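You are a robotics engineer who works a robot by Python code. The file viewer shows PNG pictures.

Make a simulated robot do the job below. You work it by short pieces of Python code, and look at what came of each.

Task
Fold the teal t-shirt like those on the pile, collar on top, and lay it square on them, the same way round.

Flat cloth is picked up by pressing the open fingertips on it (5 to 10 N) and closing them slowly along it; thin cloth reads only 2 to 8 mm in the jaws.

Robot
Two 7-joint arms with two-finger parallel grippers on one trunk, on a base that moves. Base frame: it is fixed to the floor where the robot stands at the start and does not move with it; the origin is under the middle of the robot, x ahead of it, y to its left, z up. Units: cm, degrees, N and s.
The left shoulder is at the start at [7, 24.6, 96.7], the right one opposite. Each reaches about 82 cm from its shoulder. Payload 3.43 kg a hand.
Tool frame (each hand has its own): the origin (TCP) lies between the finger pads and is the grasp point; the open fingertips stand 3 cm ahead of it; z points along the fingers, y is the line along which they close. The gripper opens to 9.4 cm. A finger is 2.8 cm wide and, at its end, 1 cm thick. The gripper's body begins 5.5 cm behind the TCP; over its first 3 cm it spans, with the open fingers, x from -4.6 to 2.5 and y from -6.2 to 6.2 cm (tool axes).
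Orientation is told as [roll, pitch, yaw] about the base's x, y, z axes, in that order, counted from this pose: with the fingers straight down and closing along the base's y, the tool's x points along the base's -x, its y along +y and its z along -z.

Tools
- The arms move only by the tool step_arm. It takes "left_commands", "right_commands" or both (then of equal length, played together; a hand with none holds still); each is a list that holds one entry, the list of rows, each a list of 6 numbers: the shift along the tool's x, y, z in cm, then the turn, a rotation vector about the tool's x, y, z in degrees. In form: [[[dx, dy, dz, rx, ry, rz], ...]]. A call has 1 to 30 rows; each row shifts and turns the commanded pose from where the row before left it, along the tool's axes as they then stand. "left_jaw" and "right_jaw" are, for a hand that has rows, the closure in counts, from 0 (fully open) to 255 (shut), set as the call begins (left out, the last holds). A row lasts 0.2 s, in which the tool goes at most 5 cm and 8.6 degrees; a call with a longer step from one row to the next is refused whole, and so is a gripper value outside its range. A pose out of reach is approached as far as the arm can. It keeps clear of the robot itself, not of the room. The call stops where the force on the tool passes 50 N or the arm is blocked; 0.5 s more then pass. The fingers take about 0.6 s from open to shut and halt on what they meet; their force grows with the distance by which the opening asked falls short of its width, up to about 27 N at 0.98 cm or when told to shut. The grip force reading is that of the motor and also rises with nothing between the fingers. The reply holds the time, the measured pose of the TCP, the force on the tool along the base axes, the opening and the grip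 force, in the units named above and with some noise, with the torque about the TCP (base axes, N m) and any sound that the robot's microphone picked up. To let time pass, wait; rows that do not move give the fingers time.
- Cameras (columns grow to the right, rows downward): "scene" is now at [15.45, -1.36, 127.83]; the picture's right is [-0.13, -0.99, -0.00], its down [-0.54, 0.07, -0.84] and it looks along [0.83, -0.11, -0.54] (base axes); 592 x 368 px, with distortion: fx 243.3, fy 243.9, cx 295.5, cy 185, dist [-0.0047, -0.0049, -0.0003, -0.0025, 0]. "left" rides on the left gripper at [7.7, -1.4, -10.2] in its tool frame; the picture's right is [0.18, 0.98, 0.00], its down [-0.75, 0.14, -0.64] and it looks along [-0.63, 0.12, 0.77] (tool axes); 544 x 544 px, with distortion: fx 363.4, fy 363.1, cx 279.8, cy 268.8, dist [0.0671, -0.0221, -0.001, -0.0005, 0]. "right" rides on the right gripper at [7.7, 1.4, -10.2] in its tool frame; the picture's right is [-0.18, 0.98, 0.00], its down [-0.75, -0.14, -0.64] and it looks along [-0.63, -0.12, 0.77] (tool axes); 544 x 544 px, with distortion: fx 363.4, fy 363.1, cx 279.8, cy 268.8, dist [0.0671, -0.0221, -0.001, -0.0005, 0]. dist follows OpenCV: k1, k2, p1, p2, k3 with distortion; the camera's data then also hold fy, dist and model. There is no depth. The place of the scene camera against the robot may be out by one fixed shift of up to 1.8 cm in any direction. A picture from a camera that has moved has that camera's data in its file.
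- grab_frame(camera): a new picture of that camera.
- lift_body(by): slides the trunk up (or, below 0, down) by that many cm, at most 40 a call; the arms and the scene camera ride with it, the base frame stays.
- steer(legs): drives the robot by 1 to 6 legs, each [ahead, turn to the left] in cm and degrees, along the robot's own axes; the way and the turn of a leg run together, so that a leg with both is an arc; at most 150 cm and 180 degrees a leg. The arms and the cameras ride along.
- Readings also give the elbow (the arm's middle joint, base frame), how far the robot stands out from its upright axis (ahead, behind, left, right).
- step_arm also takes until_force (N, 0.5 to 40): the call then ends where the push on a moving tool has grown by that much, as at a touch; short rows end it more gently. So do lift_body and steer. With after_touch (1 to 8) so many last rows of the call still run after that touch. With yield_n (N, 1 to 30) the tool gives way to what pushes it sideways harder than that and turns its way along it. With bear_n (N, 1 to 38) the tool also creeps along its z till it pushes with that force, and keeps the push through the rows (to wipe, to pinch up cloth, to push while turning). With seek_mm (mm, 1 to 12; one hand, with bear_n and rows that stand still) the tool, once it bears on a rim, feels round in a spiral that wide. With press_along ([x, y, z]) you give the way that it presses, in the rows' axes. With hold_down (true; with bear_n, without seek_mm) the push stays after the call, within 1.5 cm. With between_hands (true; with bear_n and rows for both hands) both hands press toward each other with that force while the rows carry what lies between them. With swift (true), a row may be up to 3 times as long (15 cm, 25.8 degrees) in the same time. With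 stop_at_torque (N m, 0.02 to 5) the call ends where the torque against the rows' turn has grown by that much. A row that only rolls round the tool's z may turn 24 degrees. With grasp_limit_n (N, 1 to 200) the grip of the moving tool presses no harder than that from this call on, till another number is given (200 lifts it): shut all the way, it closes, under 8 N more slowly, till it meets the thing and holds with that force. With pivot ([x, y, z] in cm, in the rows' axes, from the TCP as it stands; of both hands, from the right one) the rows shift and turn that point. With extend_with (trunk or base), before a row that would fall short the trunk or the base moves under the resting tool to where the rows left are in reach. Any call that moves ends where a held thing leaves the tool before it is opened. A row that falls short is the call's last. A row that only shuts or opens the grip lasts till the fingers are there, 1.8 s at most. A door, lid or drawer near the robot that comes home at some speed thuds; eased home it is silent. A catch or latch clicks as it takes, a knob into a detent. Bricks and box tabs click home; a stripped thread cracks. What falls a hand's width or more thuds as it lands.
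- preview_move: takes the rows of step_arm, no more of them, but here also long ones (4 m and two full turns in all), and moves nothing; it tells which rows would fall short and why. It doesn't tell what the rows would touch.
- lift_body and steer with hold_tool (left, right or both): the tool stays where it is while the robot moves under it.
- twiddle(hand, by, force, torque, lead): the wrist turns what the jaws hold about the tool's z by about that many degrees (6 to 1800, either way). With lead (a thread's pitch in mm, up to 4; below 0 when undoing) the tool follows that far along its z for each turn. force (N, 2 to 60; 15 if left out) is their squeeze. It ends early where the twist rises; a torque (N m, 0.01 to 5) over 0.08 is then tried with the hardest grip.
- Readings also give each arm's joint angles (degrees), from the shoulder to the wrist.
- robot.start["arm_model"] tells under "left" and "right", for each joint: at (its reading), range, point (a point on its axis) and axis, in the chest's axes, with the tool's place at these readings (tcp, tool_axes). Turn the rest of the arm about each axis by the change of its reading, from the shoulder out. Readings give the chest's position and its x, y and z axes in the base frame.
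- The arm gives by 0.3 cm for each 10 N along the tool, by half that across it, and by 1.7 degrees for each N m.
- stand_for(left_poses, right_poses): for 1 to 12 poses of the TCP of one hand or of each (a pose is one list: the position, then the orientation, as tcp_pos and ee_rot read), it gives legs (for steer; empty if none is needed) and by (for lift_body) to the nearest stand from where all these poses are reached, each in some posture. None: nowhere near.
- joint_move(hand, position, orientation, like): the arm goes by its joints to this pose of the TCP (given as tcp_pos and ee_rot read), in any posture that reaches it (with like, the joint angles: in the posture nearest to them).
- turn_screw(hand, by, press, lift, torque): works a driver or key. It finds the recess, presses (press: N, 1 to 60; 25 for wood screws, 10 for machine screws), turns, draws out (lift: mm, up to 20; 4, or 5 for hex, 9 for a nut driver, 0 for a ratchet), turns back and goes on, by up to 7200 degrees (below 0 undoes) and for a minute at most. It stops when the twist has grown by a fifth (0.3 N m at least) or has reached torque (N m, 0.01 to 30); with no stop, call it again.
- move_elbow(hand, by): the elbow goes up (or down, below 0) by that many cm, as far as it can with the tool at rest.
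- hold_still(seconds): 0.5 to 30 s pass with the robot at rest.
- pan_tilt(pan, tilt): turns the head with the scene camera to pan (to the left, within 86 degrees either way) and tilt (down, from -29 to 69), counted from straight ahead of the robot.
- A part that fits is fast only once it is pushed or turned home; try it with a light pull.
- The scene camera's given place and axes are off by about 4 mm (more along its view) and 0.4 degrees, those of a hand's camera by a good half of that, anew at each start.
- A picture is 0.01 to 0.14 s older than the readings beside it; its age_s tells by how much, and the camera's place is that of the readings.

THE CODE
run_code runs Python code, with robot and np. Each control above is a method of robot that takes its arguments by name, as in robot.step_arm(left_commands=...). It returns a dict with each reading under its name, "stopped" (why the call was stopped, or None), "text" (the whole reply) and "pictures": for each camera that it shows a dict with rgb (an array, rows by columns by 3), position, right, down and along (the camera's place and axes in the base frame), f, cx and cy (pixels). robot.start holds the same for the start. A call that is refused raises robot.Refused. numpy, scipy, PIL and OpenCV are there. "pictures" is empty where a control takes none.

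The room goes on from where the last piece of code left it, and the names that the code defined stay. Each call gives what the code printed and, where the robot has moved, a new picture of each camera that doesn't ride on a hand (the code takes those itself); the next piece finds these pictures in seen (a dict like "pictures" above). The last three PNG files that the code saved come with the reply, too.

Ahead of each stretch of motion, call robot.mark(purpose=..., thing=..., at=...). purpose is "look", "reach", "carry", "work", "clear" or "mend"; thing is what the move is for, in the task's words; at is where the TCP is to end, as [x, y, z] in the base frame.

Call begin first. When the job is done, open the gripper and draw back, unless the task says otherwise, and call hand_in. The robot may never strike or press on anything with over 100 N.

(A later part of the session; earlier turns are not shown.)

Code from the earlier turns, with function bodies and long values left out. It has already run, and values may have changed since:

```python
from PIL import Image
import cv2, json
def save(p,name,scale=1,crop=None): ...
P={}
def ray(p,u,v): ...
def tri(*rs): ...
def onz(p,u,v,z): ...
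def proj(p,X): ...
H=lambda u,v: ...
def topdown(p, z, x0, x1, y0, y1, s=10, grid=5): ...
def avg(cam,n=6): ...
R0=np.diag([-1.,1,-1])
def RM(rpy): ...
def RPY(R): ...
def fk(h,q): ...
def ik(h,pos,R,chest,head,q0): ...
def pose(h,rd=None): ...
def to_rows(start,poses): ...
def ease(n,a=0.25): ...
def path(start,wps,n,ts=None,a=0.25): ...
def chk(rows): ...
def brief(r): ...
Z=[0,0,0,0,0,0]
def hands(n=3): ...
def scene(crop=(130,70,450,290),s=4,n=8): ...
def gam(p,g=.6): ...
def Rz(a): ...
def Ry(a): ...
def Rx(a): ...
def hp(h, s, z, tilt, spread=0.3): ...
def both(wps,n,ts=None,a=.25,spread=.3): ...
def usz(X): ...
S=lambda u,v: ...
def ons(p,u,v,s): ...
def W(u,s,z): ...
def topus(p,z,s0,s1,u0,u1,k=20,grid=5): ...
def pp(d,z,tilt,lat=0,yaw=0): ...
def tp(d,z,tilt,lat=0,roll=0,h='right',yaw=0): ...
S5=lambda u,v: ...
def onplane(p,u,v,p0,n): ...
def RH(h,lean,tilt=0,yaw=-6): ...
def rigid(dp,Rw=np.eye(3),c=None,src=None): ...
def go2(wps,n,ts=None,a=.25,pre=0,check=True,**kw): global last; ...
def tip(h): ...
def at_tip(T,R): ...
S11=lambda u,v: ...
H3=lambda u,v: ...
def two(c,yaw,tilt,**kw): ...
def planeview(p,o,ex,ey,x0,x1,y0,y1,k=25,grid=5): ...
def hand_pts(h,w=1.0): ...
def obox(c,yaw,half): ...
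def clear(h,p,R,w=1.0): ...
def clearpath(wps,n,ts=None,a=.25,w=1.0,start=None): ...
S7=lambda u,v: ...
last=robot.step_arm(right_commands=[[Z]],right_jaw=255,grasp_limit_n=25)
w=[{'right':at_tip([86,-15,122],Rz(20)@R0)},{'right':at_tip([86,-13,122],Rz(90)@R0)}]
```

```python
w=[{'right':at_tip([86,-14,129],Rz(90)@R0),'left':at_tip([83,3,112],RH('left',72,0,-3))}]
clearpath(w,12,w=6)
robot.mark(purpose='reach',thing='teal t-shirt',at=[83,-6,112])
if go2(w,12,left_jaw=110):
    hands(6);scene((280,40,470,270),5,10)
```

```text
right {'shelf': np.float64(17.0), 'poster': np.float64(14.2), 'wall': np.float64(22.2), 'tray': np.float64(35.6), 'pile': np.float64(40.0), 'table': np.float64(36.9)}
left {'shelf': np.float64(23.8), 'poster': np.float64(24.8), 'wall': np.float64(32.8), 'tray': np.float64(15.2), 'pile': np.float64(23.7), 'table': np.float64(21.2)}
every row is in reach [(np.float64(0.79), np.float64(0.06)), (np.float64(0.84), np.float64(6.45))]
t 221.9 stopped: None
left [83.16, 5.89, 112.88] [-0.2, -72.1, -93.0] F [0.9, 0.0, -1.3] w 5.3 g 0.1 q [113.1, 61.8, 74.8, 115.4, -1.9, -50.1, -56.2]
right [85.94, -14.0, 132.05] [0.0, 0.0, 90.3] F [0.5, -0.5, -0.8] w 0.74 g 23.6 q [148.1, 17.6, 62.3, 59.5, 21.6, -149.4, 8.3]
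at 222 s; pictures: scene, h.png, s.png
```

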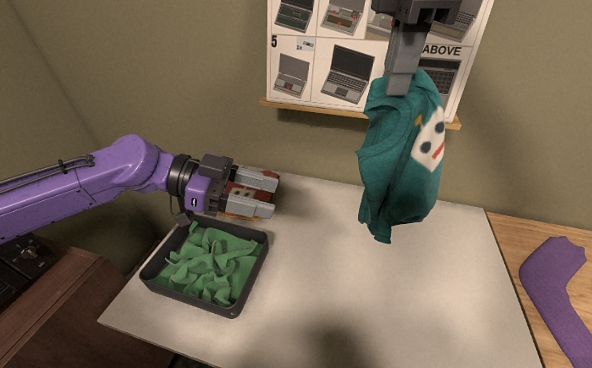

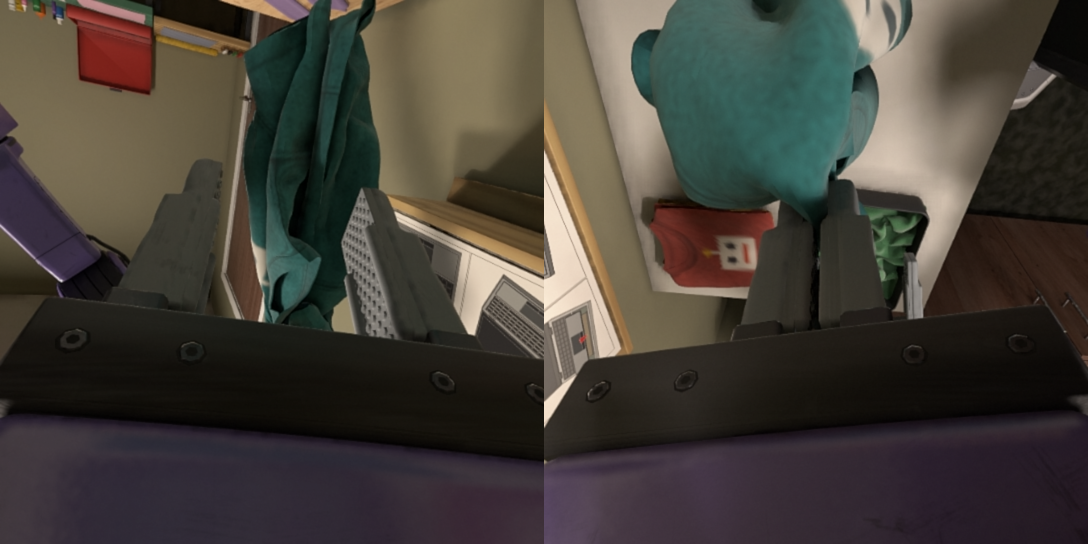

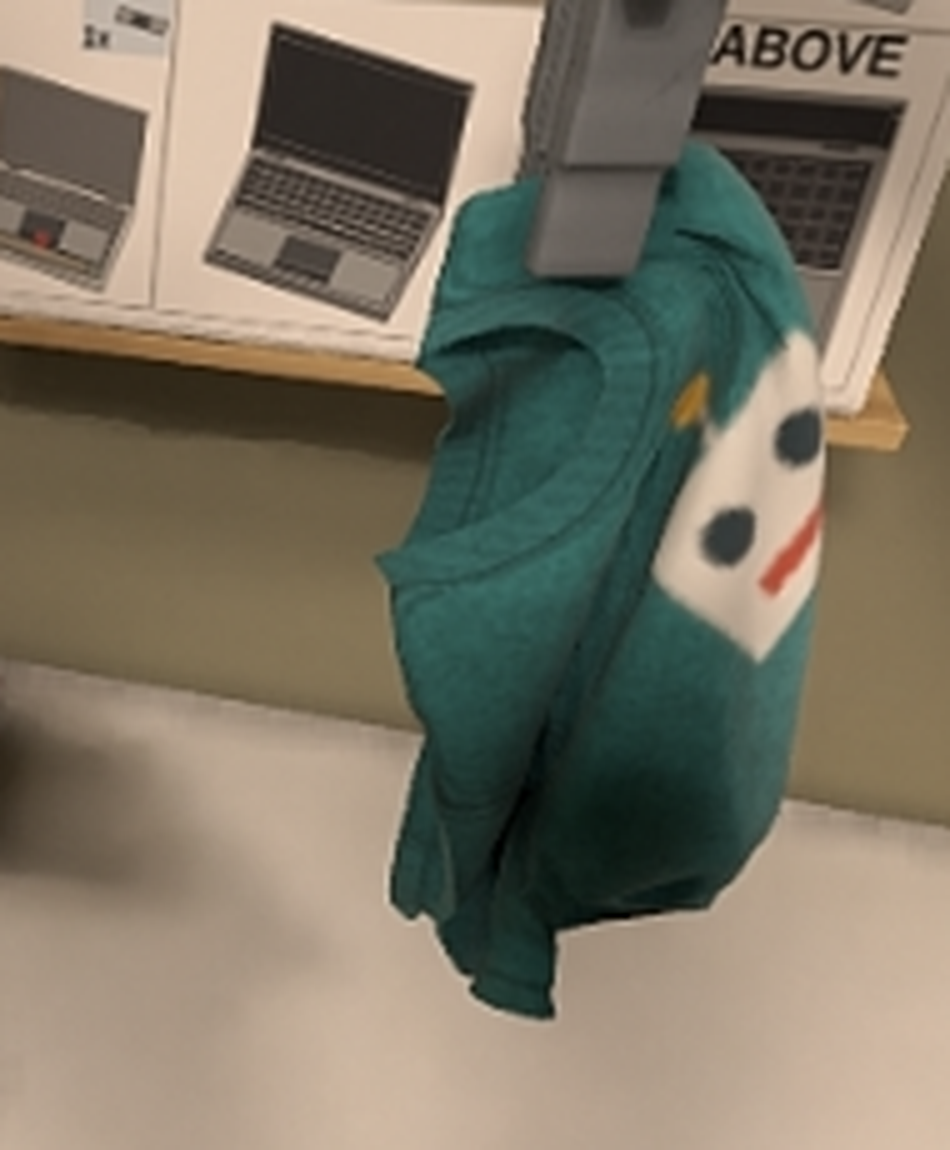

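```python
hands(16);scene((280,40,470,270),5,16)
im=gam(P['l'],.55)['rgb'][0:340,210:410][::-1,::-1]
im=cv2.resize(im,None,fx=3.4,fy=3.4,interpolation=cv2.INTER_CUBIC)
Image.fromarray(im).save('a.png')
save(gam(P['s'],.6),'s.png',9,(340,120,440,250))
```

```text
at 222 s; pictures: h.png, a.png, s.png
```

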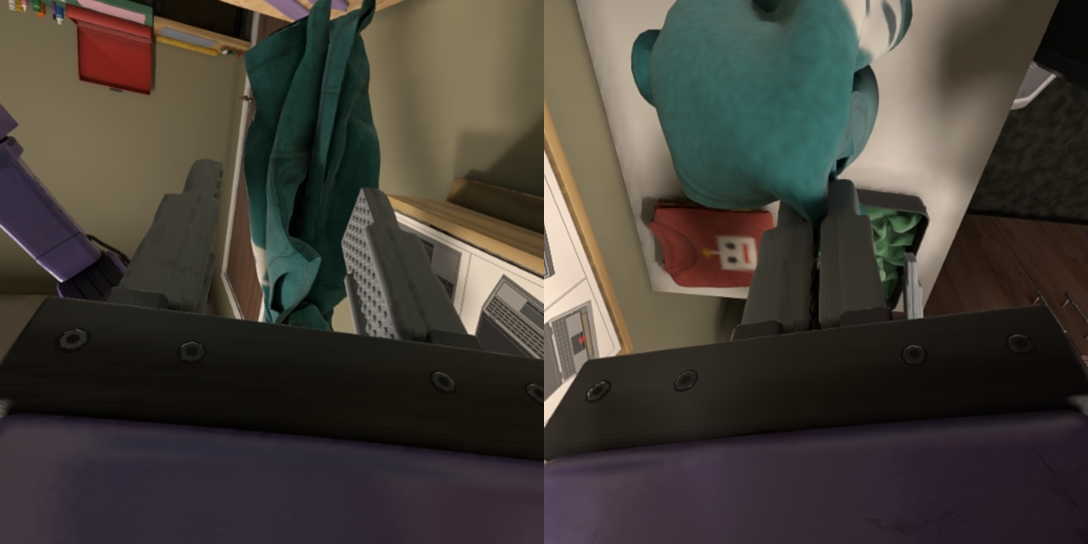

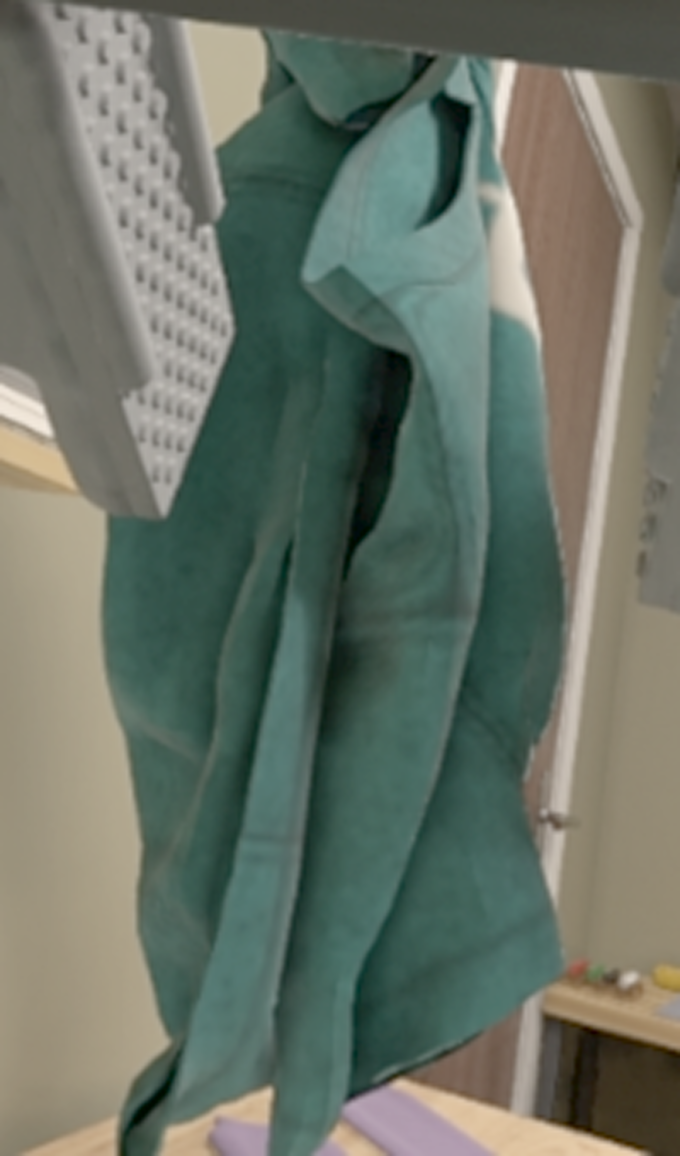

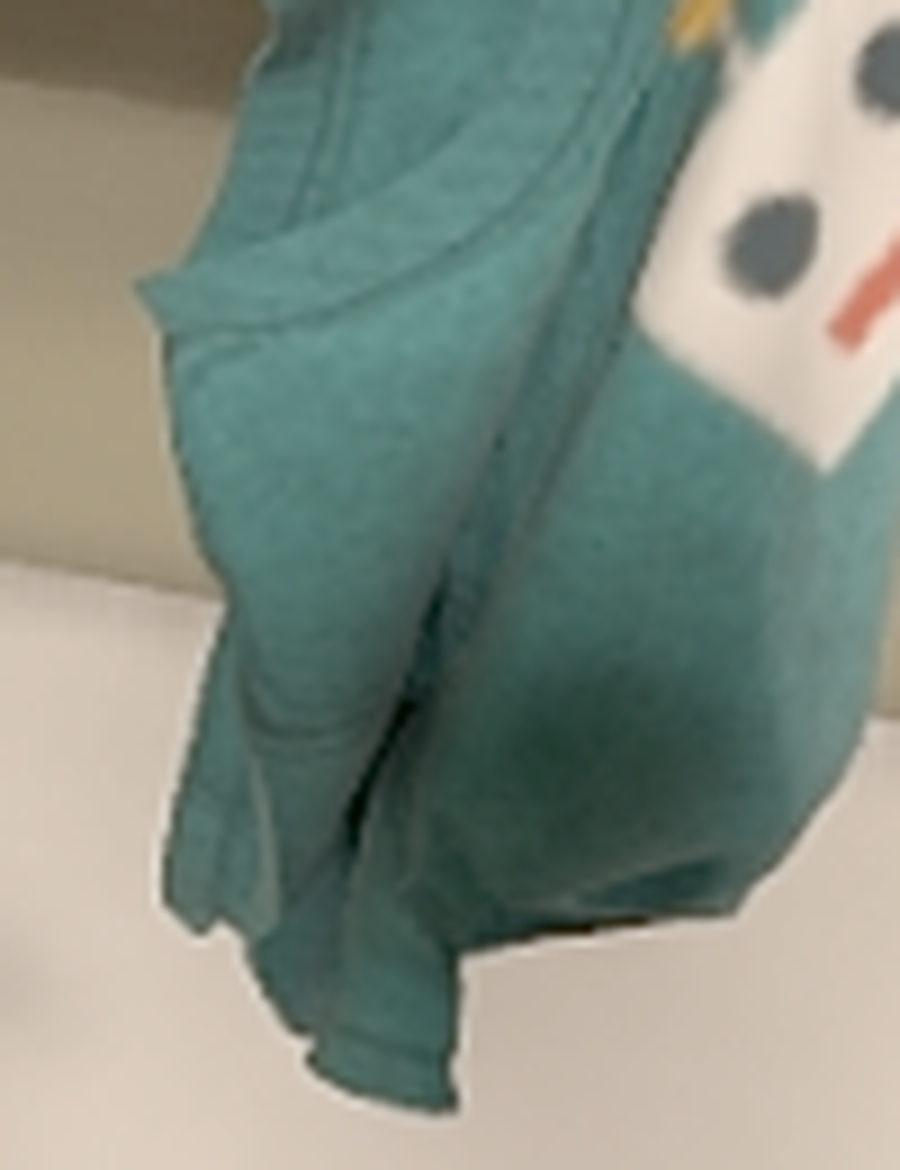

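```python
LR=lambda u,v:(410-.5-(u+.5)/3.4,340-.5-(v+.5)/3.4)
S9=lambda u,v:(340+(u+.5)/9-.5,120+(v+.5)/9-.5)
for n_,a,b in [('neck tip',(137,287),(322,272)),('band end',(165,335),(385,315)),('edge',(190,480),(410,400)),('edge2',(225,590),(385,520)),('seam',(245,715),(340,625)),('seam2',(330,730),(465,620)),('hem corner',(205,935),(135,1150)),('sleeve low',(455,1108),(565,970)),('print',(640,315),(490,305)),('band front',(400,225),(450,205))]:
    X,e=tri(ray(P['s'],*S9(*a)),ray(P['l'],*LR(*b)));print(n_,X,np.round(e,2))
for y in (-10,-11,-12,-13):
    print(y,[onplane(P['l'],*LR(*b),np.array([0,y,0]),np.array([0,1.,0])) for b in [(345,400),(330,620)]])
```

```text
neck tip [ 87.29 -10.33 118.53] [0.14 0.14]
band end [ 85.81 -10.71 118.1 ] [0.46 0.46]
edge [ 84.66 -11.19 115.98] [0.15 0.15]
edge2 [ 84.74 -12.38 113.21] [0.09 0.09]
seam [ 84.96 -13.3  110.32] [0.49 0.49]
seam2 [ 82.5  -14.23 111.48] [0.15 0.15]
hem corner [ 87.55 -15.18  99.39] [0.09 0.09]
sleeve low [ 78.76 -17.39 104.22] [0.19 0.19]
print [ 83.21 -17.58 120.78] [0.01 0.01]
band front [ 84.56 -13.56 121.94] [0.18 0.18]
-10 [array([ 85.94, -10.  , 115.3 ]), array([ 85.25, -10.  , 110.51])]
-11 [array([ 86.07, -11.  , 115.54]), array([ 85.35, -11.  , 110.57])]
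-12 [array([ 86.2 , -12.  , 115.78]), array([ 85.46, -12.  , 110.64])]
-13 [array([ 86.33, -13.  , 116.02]), array([ 85.56, -13.  , 110.7 ])]
at 222 s; pictures: none, as the robot has not moved
```

```python
hands(2); scene(None,2,2)
print(pose('left'),pose('right'))
```

```text
(array([ 83.16,   5.89, 112.88]), array([[ 0.02,  1.  , -0.05],
       [ 0.31, -0.06, -0.95],
       [-0.95, -0.  , -0.31]])) (array([ 85.94, -14.  , 132.05]), array([[ 0.01, -1.  ,  0.  ],
       [-1.  , -0.01,  0.  ],
       [ 0.  ,  0.  , -1.  ]]))
at 222 s; pictures: h.png, s.png
```

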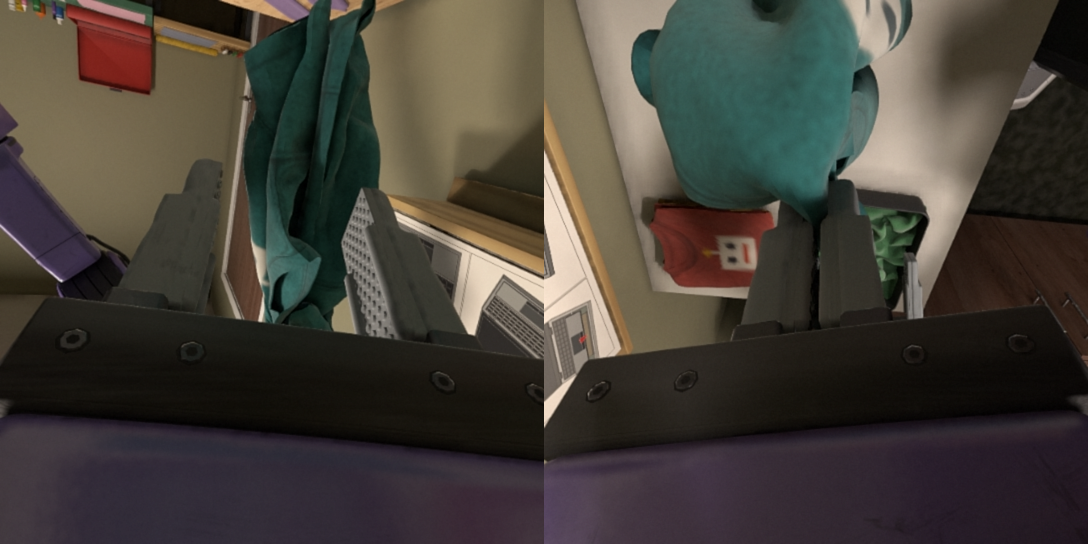

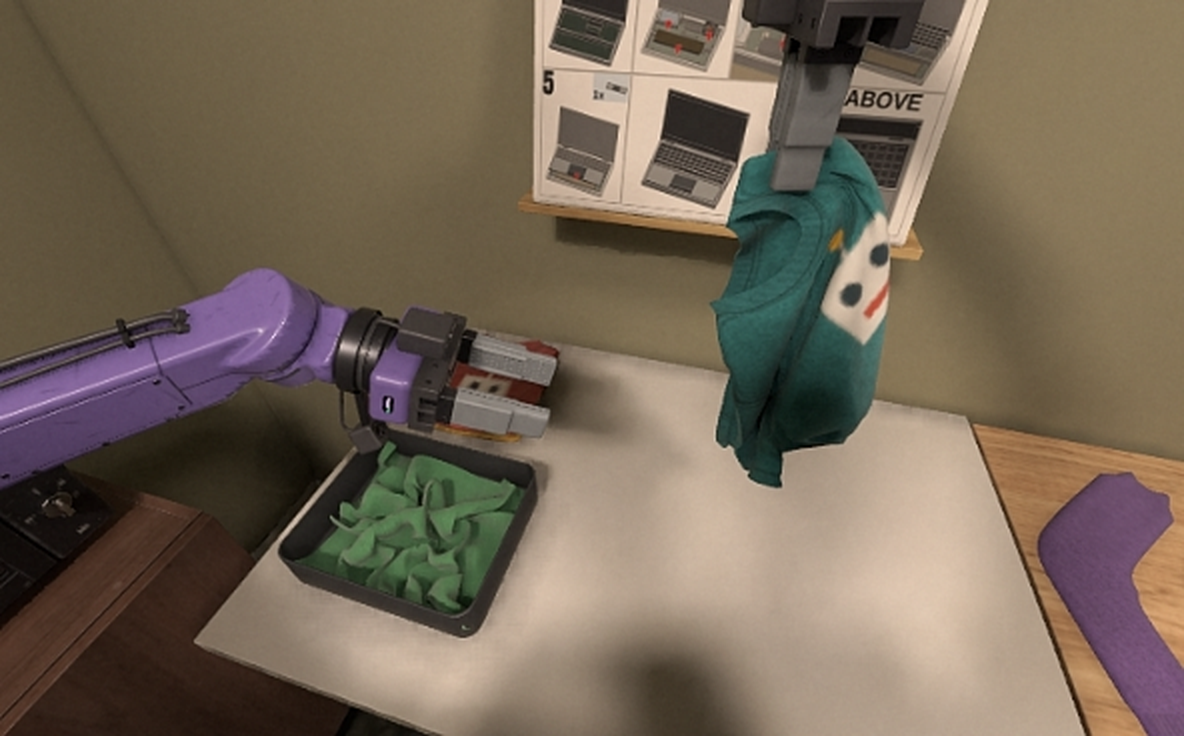

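```python
P['s']=avg('scene',16)
im=Image.fromarray(P['s']['rgb']).crop((340,50,460,260)).resize((720,1260),Image.BICUBIC)
im=Image.fromarray((255*(np.array(im)/255.)**0.65).astype(np.uint8));im.save('s.png')
P['l']=avg('left',8)
im=Image.fromarray(P['l']['rgb']).crop((200,0,420,340)).resize((880,1360),Image.BICUBIC)
im=Image.fromarray((255*(np.array(im)/255.)**0.55).astype(np.uint8));im.save('h.png')
for X in [(87.3,-10.3,118.5),(85.8,-10.7,118.1),(84.7,-11.2,116.0),(84.7,-12.4,113.2),(85,-13.3,110.3),(87.55,-15.2,99.4)]:
    print(X,(proj(P['s'],np.array([X]))-[340,50])*6,(proj(P['l'],np.array([X]))-[200,0])*4)
```

```text
(87.3, -10.3, 118.5) [[ 89.08 613.74]] [[ 462.47 1042.8 ]]
(85.8, -10.7, 118.1) [[112.2  656.77]] [[ 394.38 1006.52]]
(84.7, -11.2, 116.0) [[125.37 741.06]] [[360.86 894.51]]
(84.7, -12.4, 113.2) [[148.83 814.75]] [[384.79 748.67]]
(85, -13.3, 110.3) [[157.57 877.72]] [[425.13 601.09]]
(87.55, -15.2, 99.4) [[ 134.67 1038.06]] [[675.11   0.77]]
at 222 s; pictures: s.png, h.png
```

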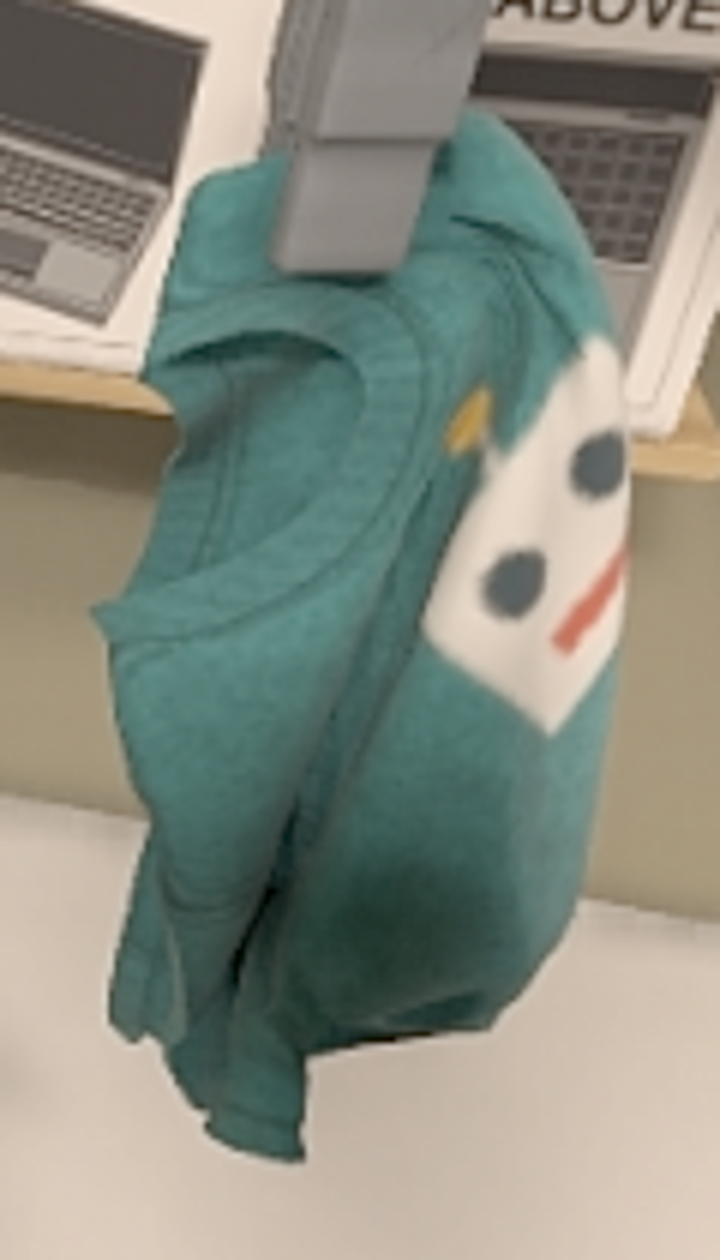

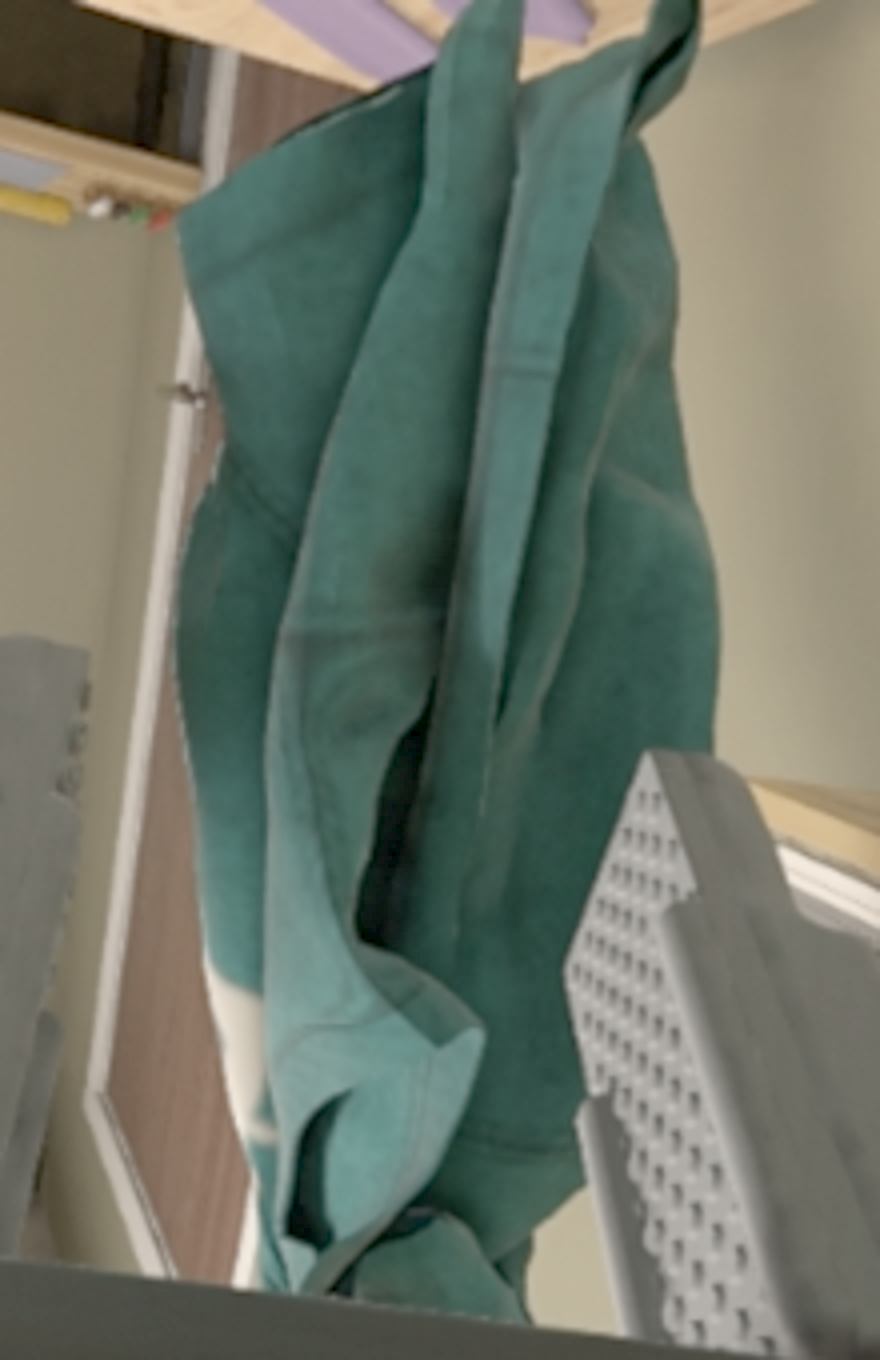

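```python
Lold=P['l']
Rg=RH('left',62,0,-3)
Tg=np.array([85.9,-12.3,117.7])
pre=Tg-5.5*Rg[:,2]
robot.mark(purpose='reach',thing='teal t-shirt (neck end of the free shoulder)',at=list(map(float,at_tip(Tg,Rg)[0])))
go2([{'left':at_tip(pre,Rg)}],8)
P['l']=avg('left',8)
im=Image.fromarray(P['l']['rgb']).crop((140,0,480,340)).resize((1190,1190),Image.BICUBIC)
im=Image.fromarray((255*(np.array(im)/255.)**0.55).astype(np.uint8));im.save('h.png')
for X in [(87.3,-10.3,118.5),(85.8,-10.7,118.1),(84.7,-11.2,116.0),(84.7,-12.4,113.2),(85,-13.3,110.3),(87.55,-15.2,99.4)]:
    print(X,(proj(P['l'],np.array([X]))-[140,0])*3.5)
```

```text
every row is in reach [(np.float64(2.37), np.float64(1.68))]
t 224.4 stopped: None
left [86.27, -4.8, 121.81] [0.5, -62.0, -93.2] F [0.9, 0.6, -1.6] w 5.3 g 0.1 q [126.6, 34.6, 74.4, 94.7, -2.1, -53.7, -37.4]
right [85.96, -13.99, 132.04] [0.0, 0.0, 90.3] F [0.4, -0.7, -0.7] w 0.74 g 23.5 q [148.1, 17.6, 62.3, 59.4, 21.6, -149.4, 8.4]
(87.3, -10.3, 118.5) [[583.59 603.41]]
(85.8, -10.7, 118.1) [[479.54 557.13]]
(84.7, -11.2, 116.0) [[423.72 388.27]]
(84.7, -12.4, 113.2) [[453.53 194.04]]
(85, -13.3, 110.3) [[504.36  -5.66]]
(87.55, -15.2, 99.4) [[ 804.53 -790.08]]
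at 225 s; pictures: scene, h.png
```

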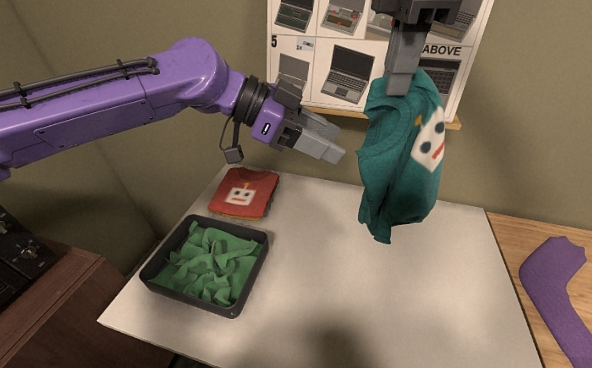

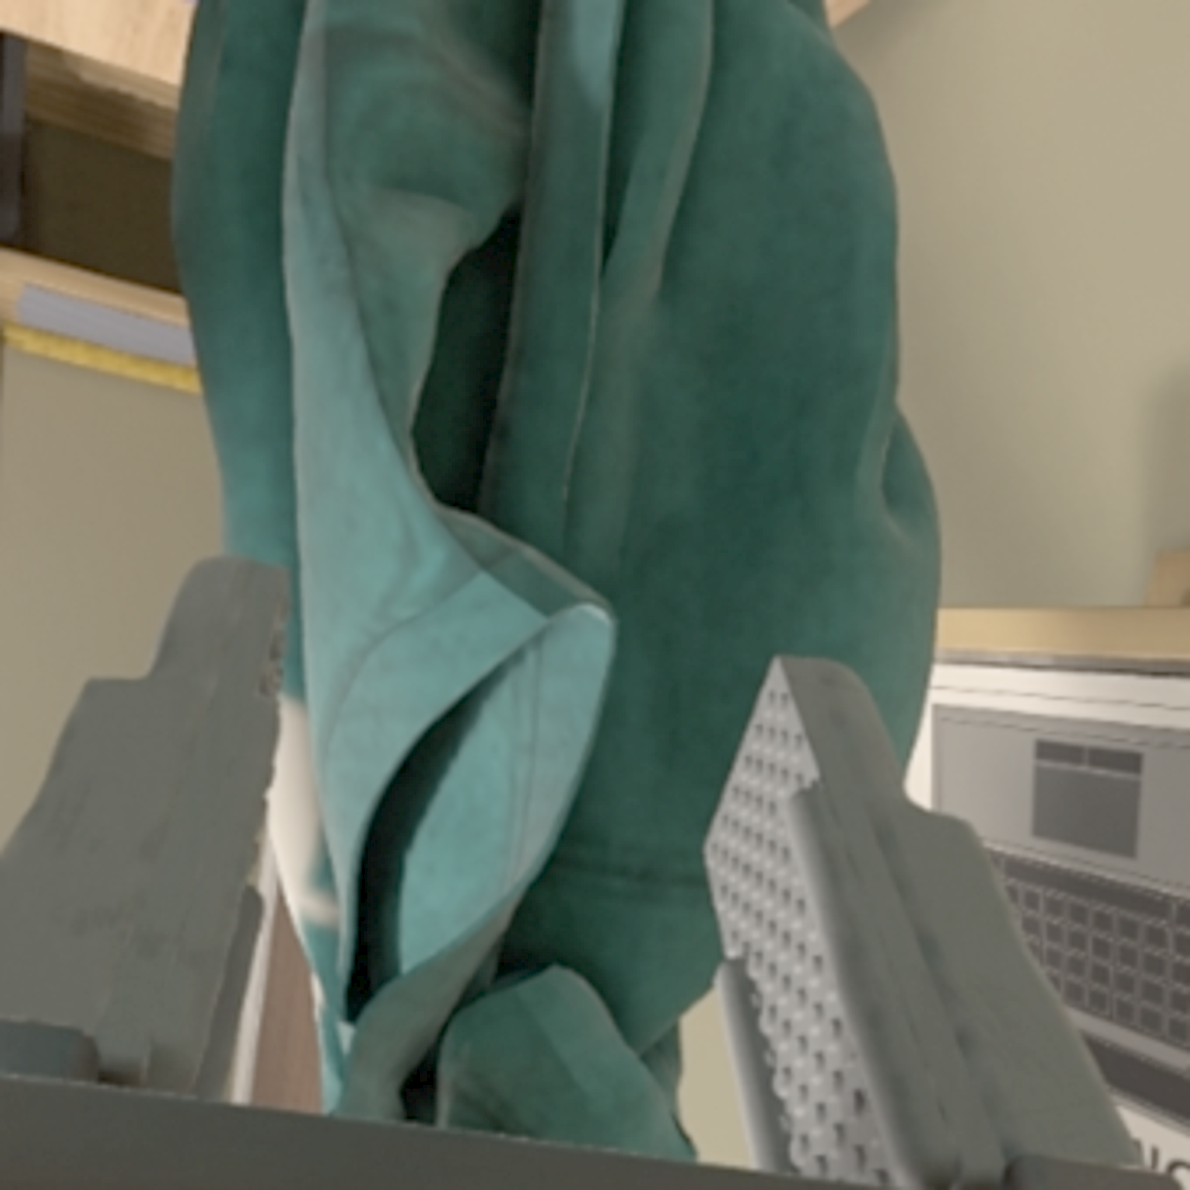

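```python
def curve_tri(pa_,A,pb_,B,n=200):
    # for every point of A find the best matching point along polyline B
    B=np.array(B,float);t=np.linspace(0,len(B)-1,n);Bs=np.c_[np.interp(t,np.arange(len(B)),B[:,0]),np.interp(t,np.arange(len(B)),B[:,1])]
    rb=[ray(pb_,*b) for b in Bs];out=[]
    for a in A:
        ra=ray(pa_,*a);rs=[tri(ra,r) for r in rb];i=int(np.argmin([r[1][0] for r in rs]))
        out.append(rs[i][0]);print(np.round(a,1),np.round(rs[i][0],1),round(rs[i][1][0],2),round(t[i],2))
    return np.array(out)
n_=lambda pts:[(140+u/3.5,v/3.5) for u,v in pts]
o_=lambda pts:[(200+u/4,v/4) for u,v in pts]
print('hem edge')
curve_tri(P['l'],n_([(478,505),(495,420),(510,330),(522,220),(535,100)]),Lold,o_([(405,950),(415,870),(428,760),(442,660),(460,560),(478,440),(495,300)]))
print('shoulder edge')
curve_tri(P['l'],n_([(610,612),(540,550),(440,503),(412,440),(445,280),(520,205)]),Lold,o_([(484,1035),(440,980),(365,945),(355,900),(385,750),(432,690)]))
```

```text
hem edge
[276.6 144.3] [ 85.8 -11.9 117.2] 0.12 0.0
[281.4 120. ] [ 85.7 -10.8 116.3] 0.0 0.33
[285.7  94.3] [ 85.8 -12.8 114.7] 0.0 1.42
[289.1  62.9] [ 85.7 -13.8 112.9] 0.0 2.26
[292.9  28.6] [ 85.7 -14.2 111.2] 0.0 3.14
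shoulder edge
[314.3 174.9] [ 87.8 -11.2 118.5] 0.0 0.08
[294.3 157.1] [ 86.7 -12.  117.7] 0.01 1.06
[265.7 143.7] [ 85.1 -17.1 116.7] 0.0 3.24
[257.7 125.7] [ 84.6 -12.4 116.5] 0.06 2.99
[267.1  80. ] [ 84.7 -12.8 114.2] 0.0 3.72
[288.6  58.6] [ 85.7 -15.3 112.2] 0.0 4.97
at 225 s; pictures: none, as the robot has not moved
```

```python
Tg=np.array([85.9,-12.5,117.7])
go2([{'left':at_tip(Tg,Rg)}],5)
last=robot.step_arm(left_commands=[[Z]*7],left_jaw=255,grasp_limit_n=25);brief(last)
P['l']=avg('left',8)
im=Image.fromarray(P['l']['rgb']).crop((140,0,480,340)).resize((1020,1020),Image.BICUBIC)
im=Image.fromarray((255*(np.array(im)/255.)**0.55).astype(np.uint8));im.save('h.png')
P['s']=avg('scene',12)
im=Image.fromarray(P['s']['rgb']).crop((310,50,460,260)).resize((750,1050),Image.BICUBIC)
im=Image.fromarray((255*(np.array(im)/255.)**0.65).astype(np.uint8));im.save('s.png')
```

```text
every row is in reach [(np.float64(1.51), np.float64(0.09))]
t 225.9 stopped: None
left [86.08, -9.92, 119.04] [-0.6, -62.0, -92.3] F [0.7, 0.1, -1.5] w 5.3 g 0.0 q [124.0, 27.1, 73.9, 92.9, -4.0, -46.4, -39.4]
right [85.97, -14.01, 132.04] [0.0, -0.1, 90.3] F [0.7, -0.1, -0.9] w 0.74 g 23.0 q [148.1, 17.6, 62.3, 59.4, 21.6, -149.4, 8.4]
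t 228.3 stopped: None
left [86.04, -9.92, 119.05] [-0.7, -62.0, -92.2] F [0.7, 0.5, -1.4] w 0.32 g 27.3 q [124.1, 27.1, 73.9, 93.0, -4.0, -46.4, -39.4]
right [85.97, -14.01, 132.04] [0.0, -0.1, 90.3] F [0.9, -0.2, -0.6] w 0.74 g 23.5 q [148.1, 17.6, 62.3, 59.4, 21.6, -149.4, 8.4]
at 228 s; pictures: scene, h.png, s.png
```

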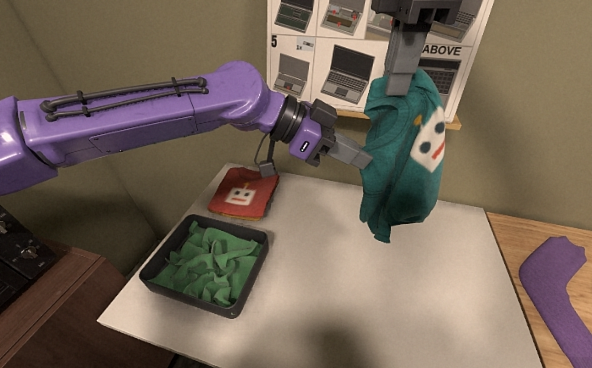

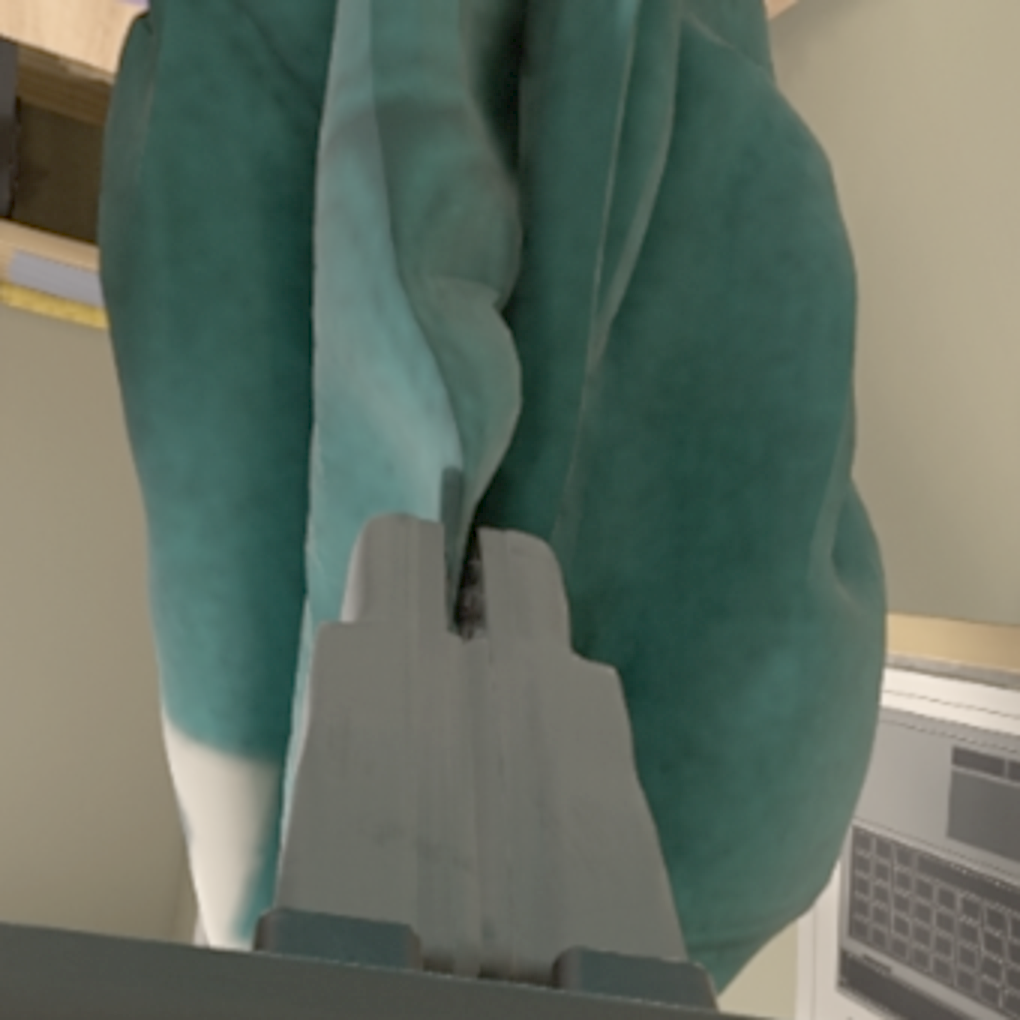

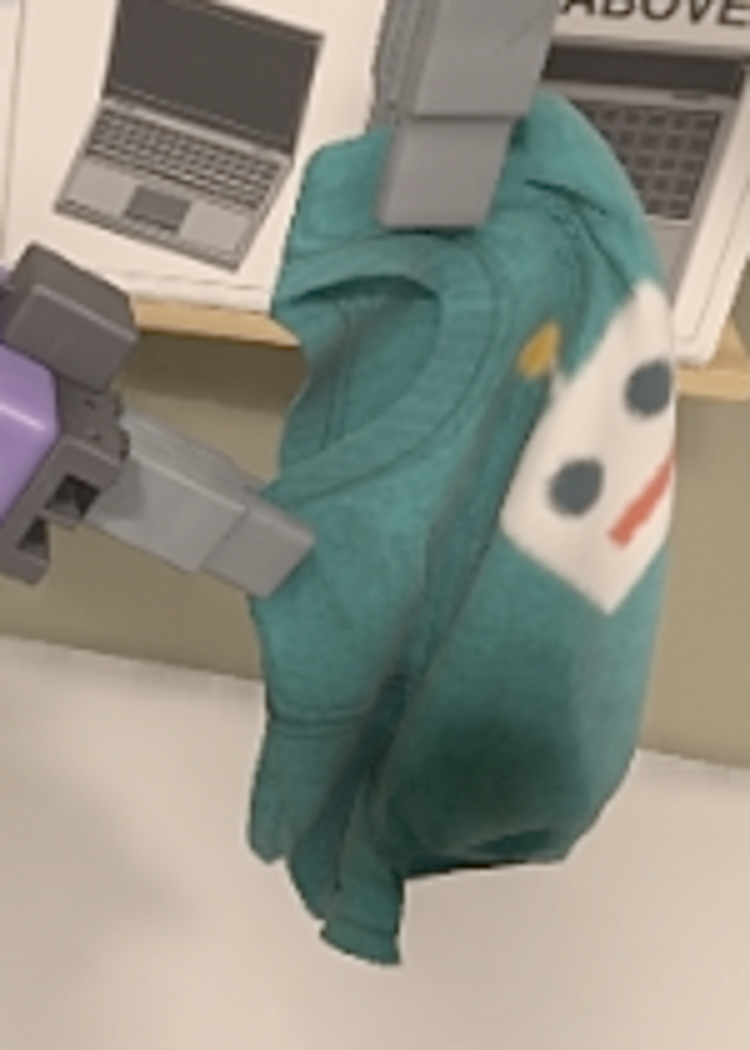

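```python
wps=[{'left':at_tip((85.7,-6.5,121.0),RH('left',46,0,-2))},{'left':at_tip((85.2,-2.6,129.0),RH('left',24,0,0))}]
robot.mark(purpose='work',thing='teal t-shirt (take it over by the shoulder)',at=list(map(float,wps[-1]['left'][0])))
go2(wps,12)
hands(3);scene((230,20,480,290),4,6)
```

```text
every row is in reach [(np.float64(1.86), np.float64(4.23))]
t 231.2 stopped: None
left [85.25, -1.42, 131.7] [0.0, -24.1, -90.3] F [0.3, -2.1, -0.7] w 0.32 g 27.3 q [145.8, 11.6, 66.8, 60.8, 13.8, -111.2, -3.0]
right [85.97, -13.98, 132.04] [0.0, -0.2, 90.3] F [0.9, 1.9, 0.1] w 0.74 g 23.7 q [148.0, 17.6, 62.4, 59.4, 21.5, -149.3, 8.3]
at 232 s; pictures: scene, h.png, s.png
```

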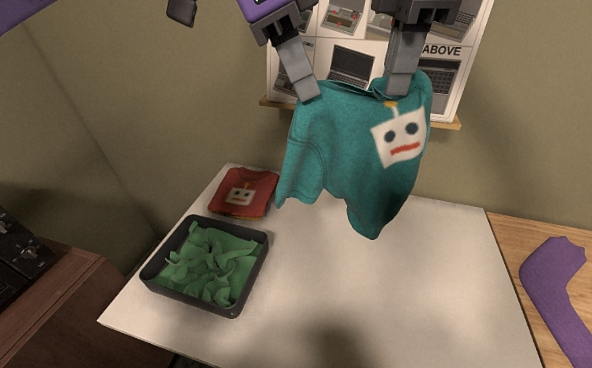

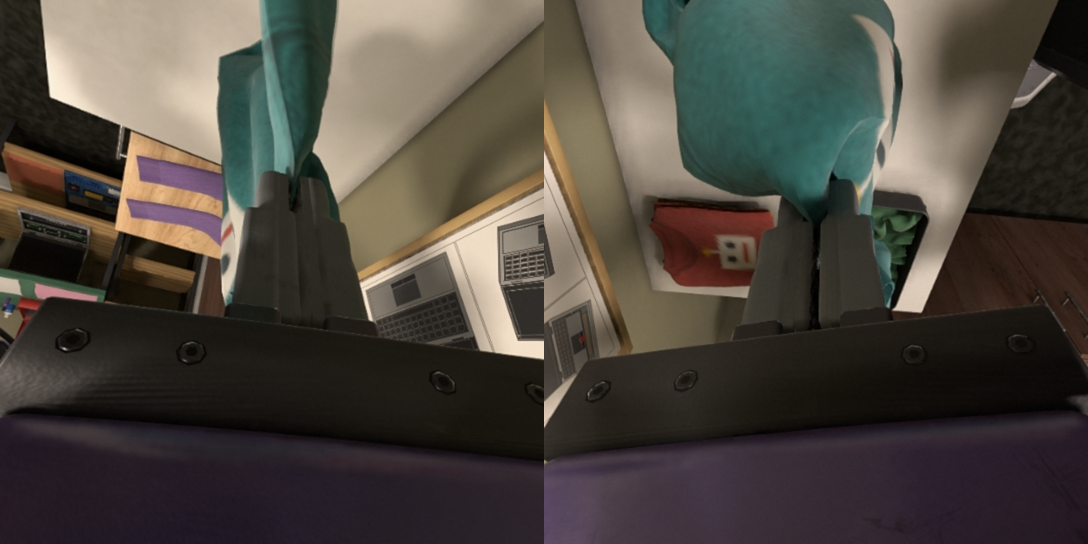

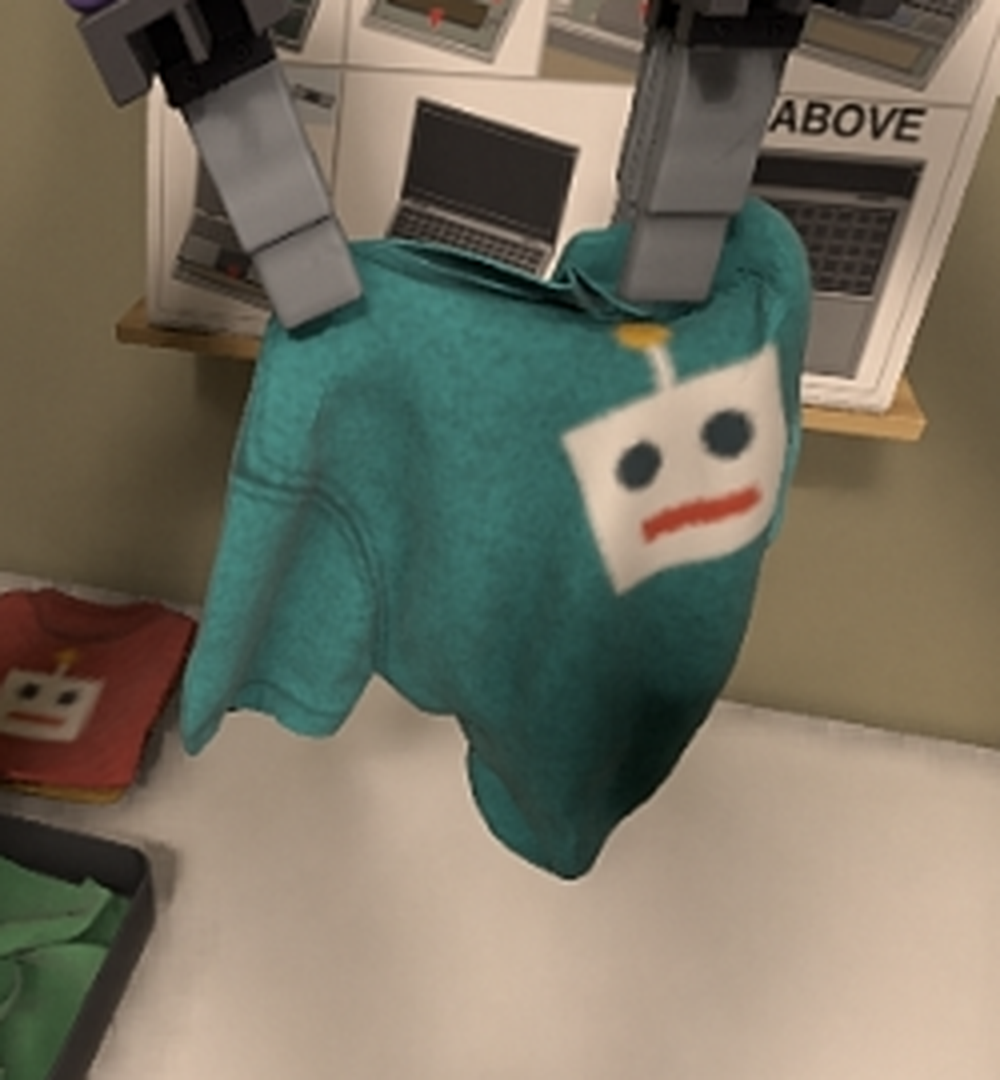

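```python
wps=[{'left':at_tip((84.8,-2.6,131.0),RH('left',14,0,0)),'right':at_tip((85.0,-21.0,128.5),RH('right',24,0,0))},
     {'left':at_tip((84.0,-2.6,133.0),RH('left',3,0,0)),'right':at_tip((84.0,-22.0,120.0),RH('right',60,0,0))}]
clearpath(wps,14,w=5.3)
robot.mark(purpose='reach',thing='teal t-shirt (let the hem drop, go for the other shoulder)',at=list(map(float,wps[-1]['right'][0])))
go2(wps,14,pre=4,right_jaw=110)
hands(3);scene((230,0,480,330),3.5,6)
```

```text
left {'shelf': np.float64(24.1), 'poster': np.float64(19.6), 'wall': np.float64(27.6), 'tray': np.float64(38.1), 'pile': np.float64(42.0), 'table': np.float64(43.3)}
right {'shelf': np.float64(12.5), 'poster': np.float64(10.0), 'wall': np.float64(15.9), 'tray': np.float64(40.0), 'pile': np.float64(44.8), 'table': np.float64(32.3)}
every row is in reach [(np.float64(0.46), np.float64(2.0)), (np.float64(2.27), np.float64(5.66))]
t 236.2 stopped: None
left [84.13, -2.25, 135.64] [0.2, -5.3, -89.7] F [0.3, 0.0, -0.9] w 0.32 g 26.3 q [147.9, -14.7, 44.1, 24.5, 64.6, -164.5, 25.4]
right [84.03, -24.75, 121.52] [-0.7, -59.6, 90.5] F [-0.4, 0.2, 2.2] w 5.31 g 0.2 q [127.8, 71.9, 75.4, 95.6, 6.6, -97.5, -31.1]
at 237 s; pictures: scene, h.png, s.png
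```

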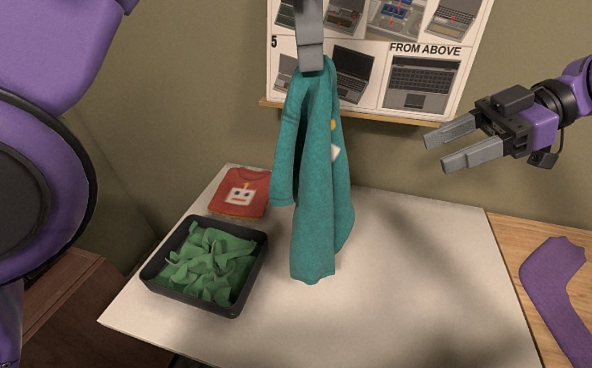

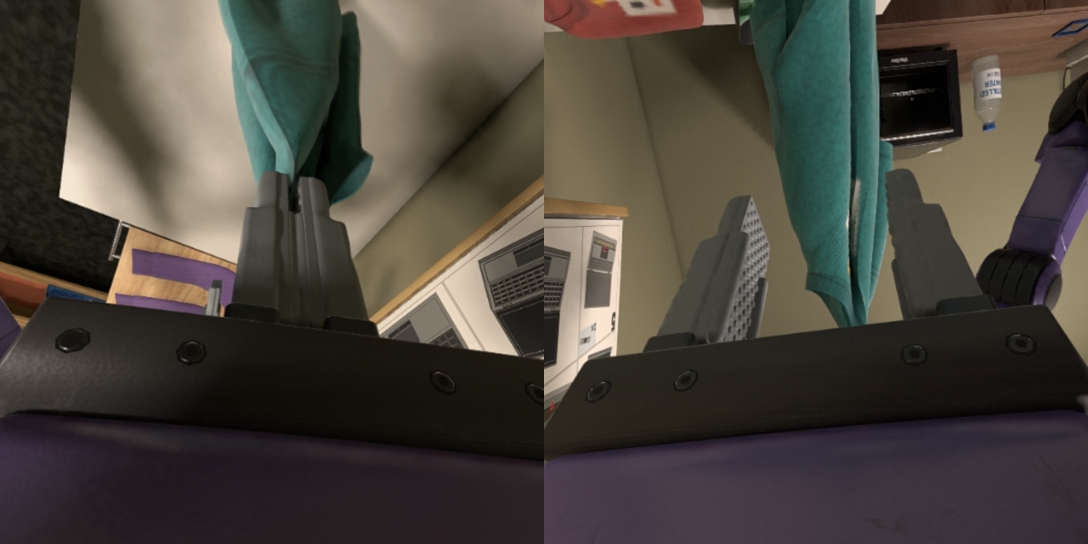

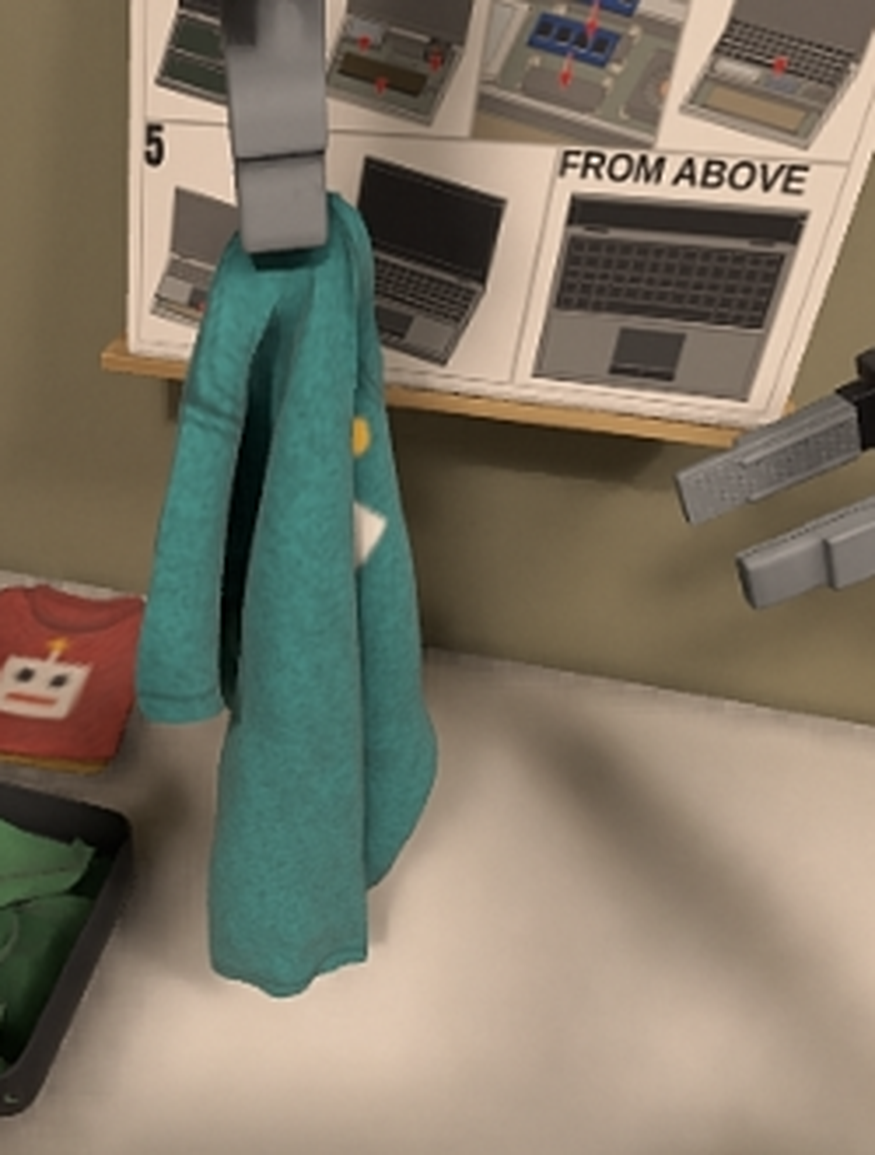

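```python
def zoom(p,crop,s,name,g=.6):
    im=Image.fromarray(p['rgb']).crop(crop);im=im.resize((int(im.width*s),int(im.height*s)),Image.BICUBIC)
    Image.fromarray((255*(np.array(im)/255.)**g).astype(np.uint8)).save(name)
P['s']=avg('scene',16);P['r']=avg('right',10);P['l']=avg('left',6)
zoom(P['s'],(260,40,380,300),5,'s.png')
zoom(P['r'],(180,0,400,340),4,'h.png',.65)
zoom(P['l'],(180,0,420,240),4,'l.png',.6)
```

```text
at 237 s; pictures: s.png, h.png, l.png
```

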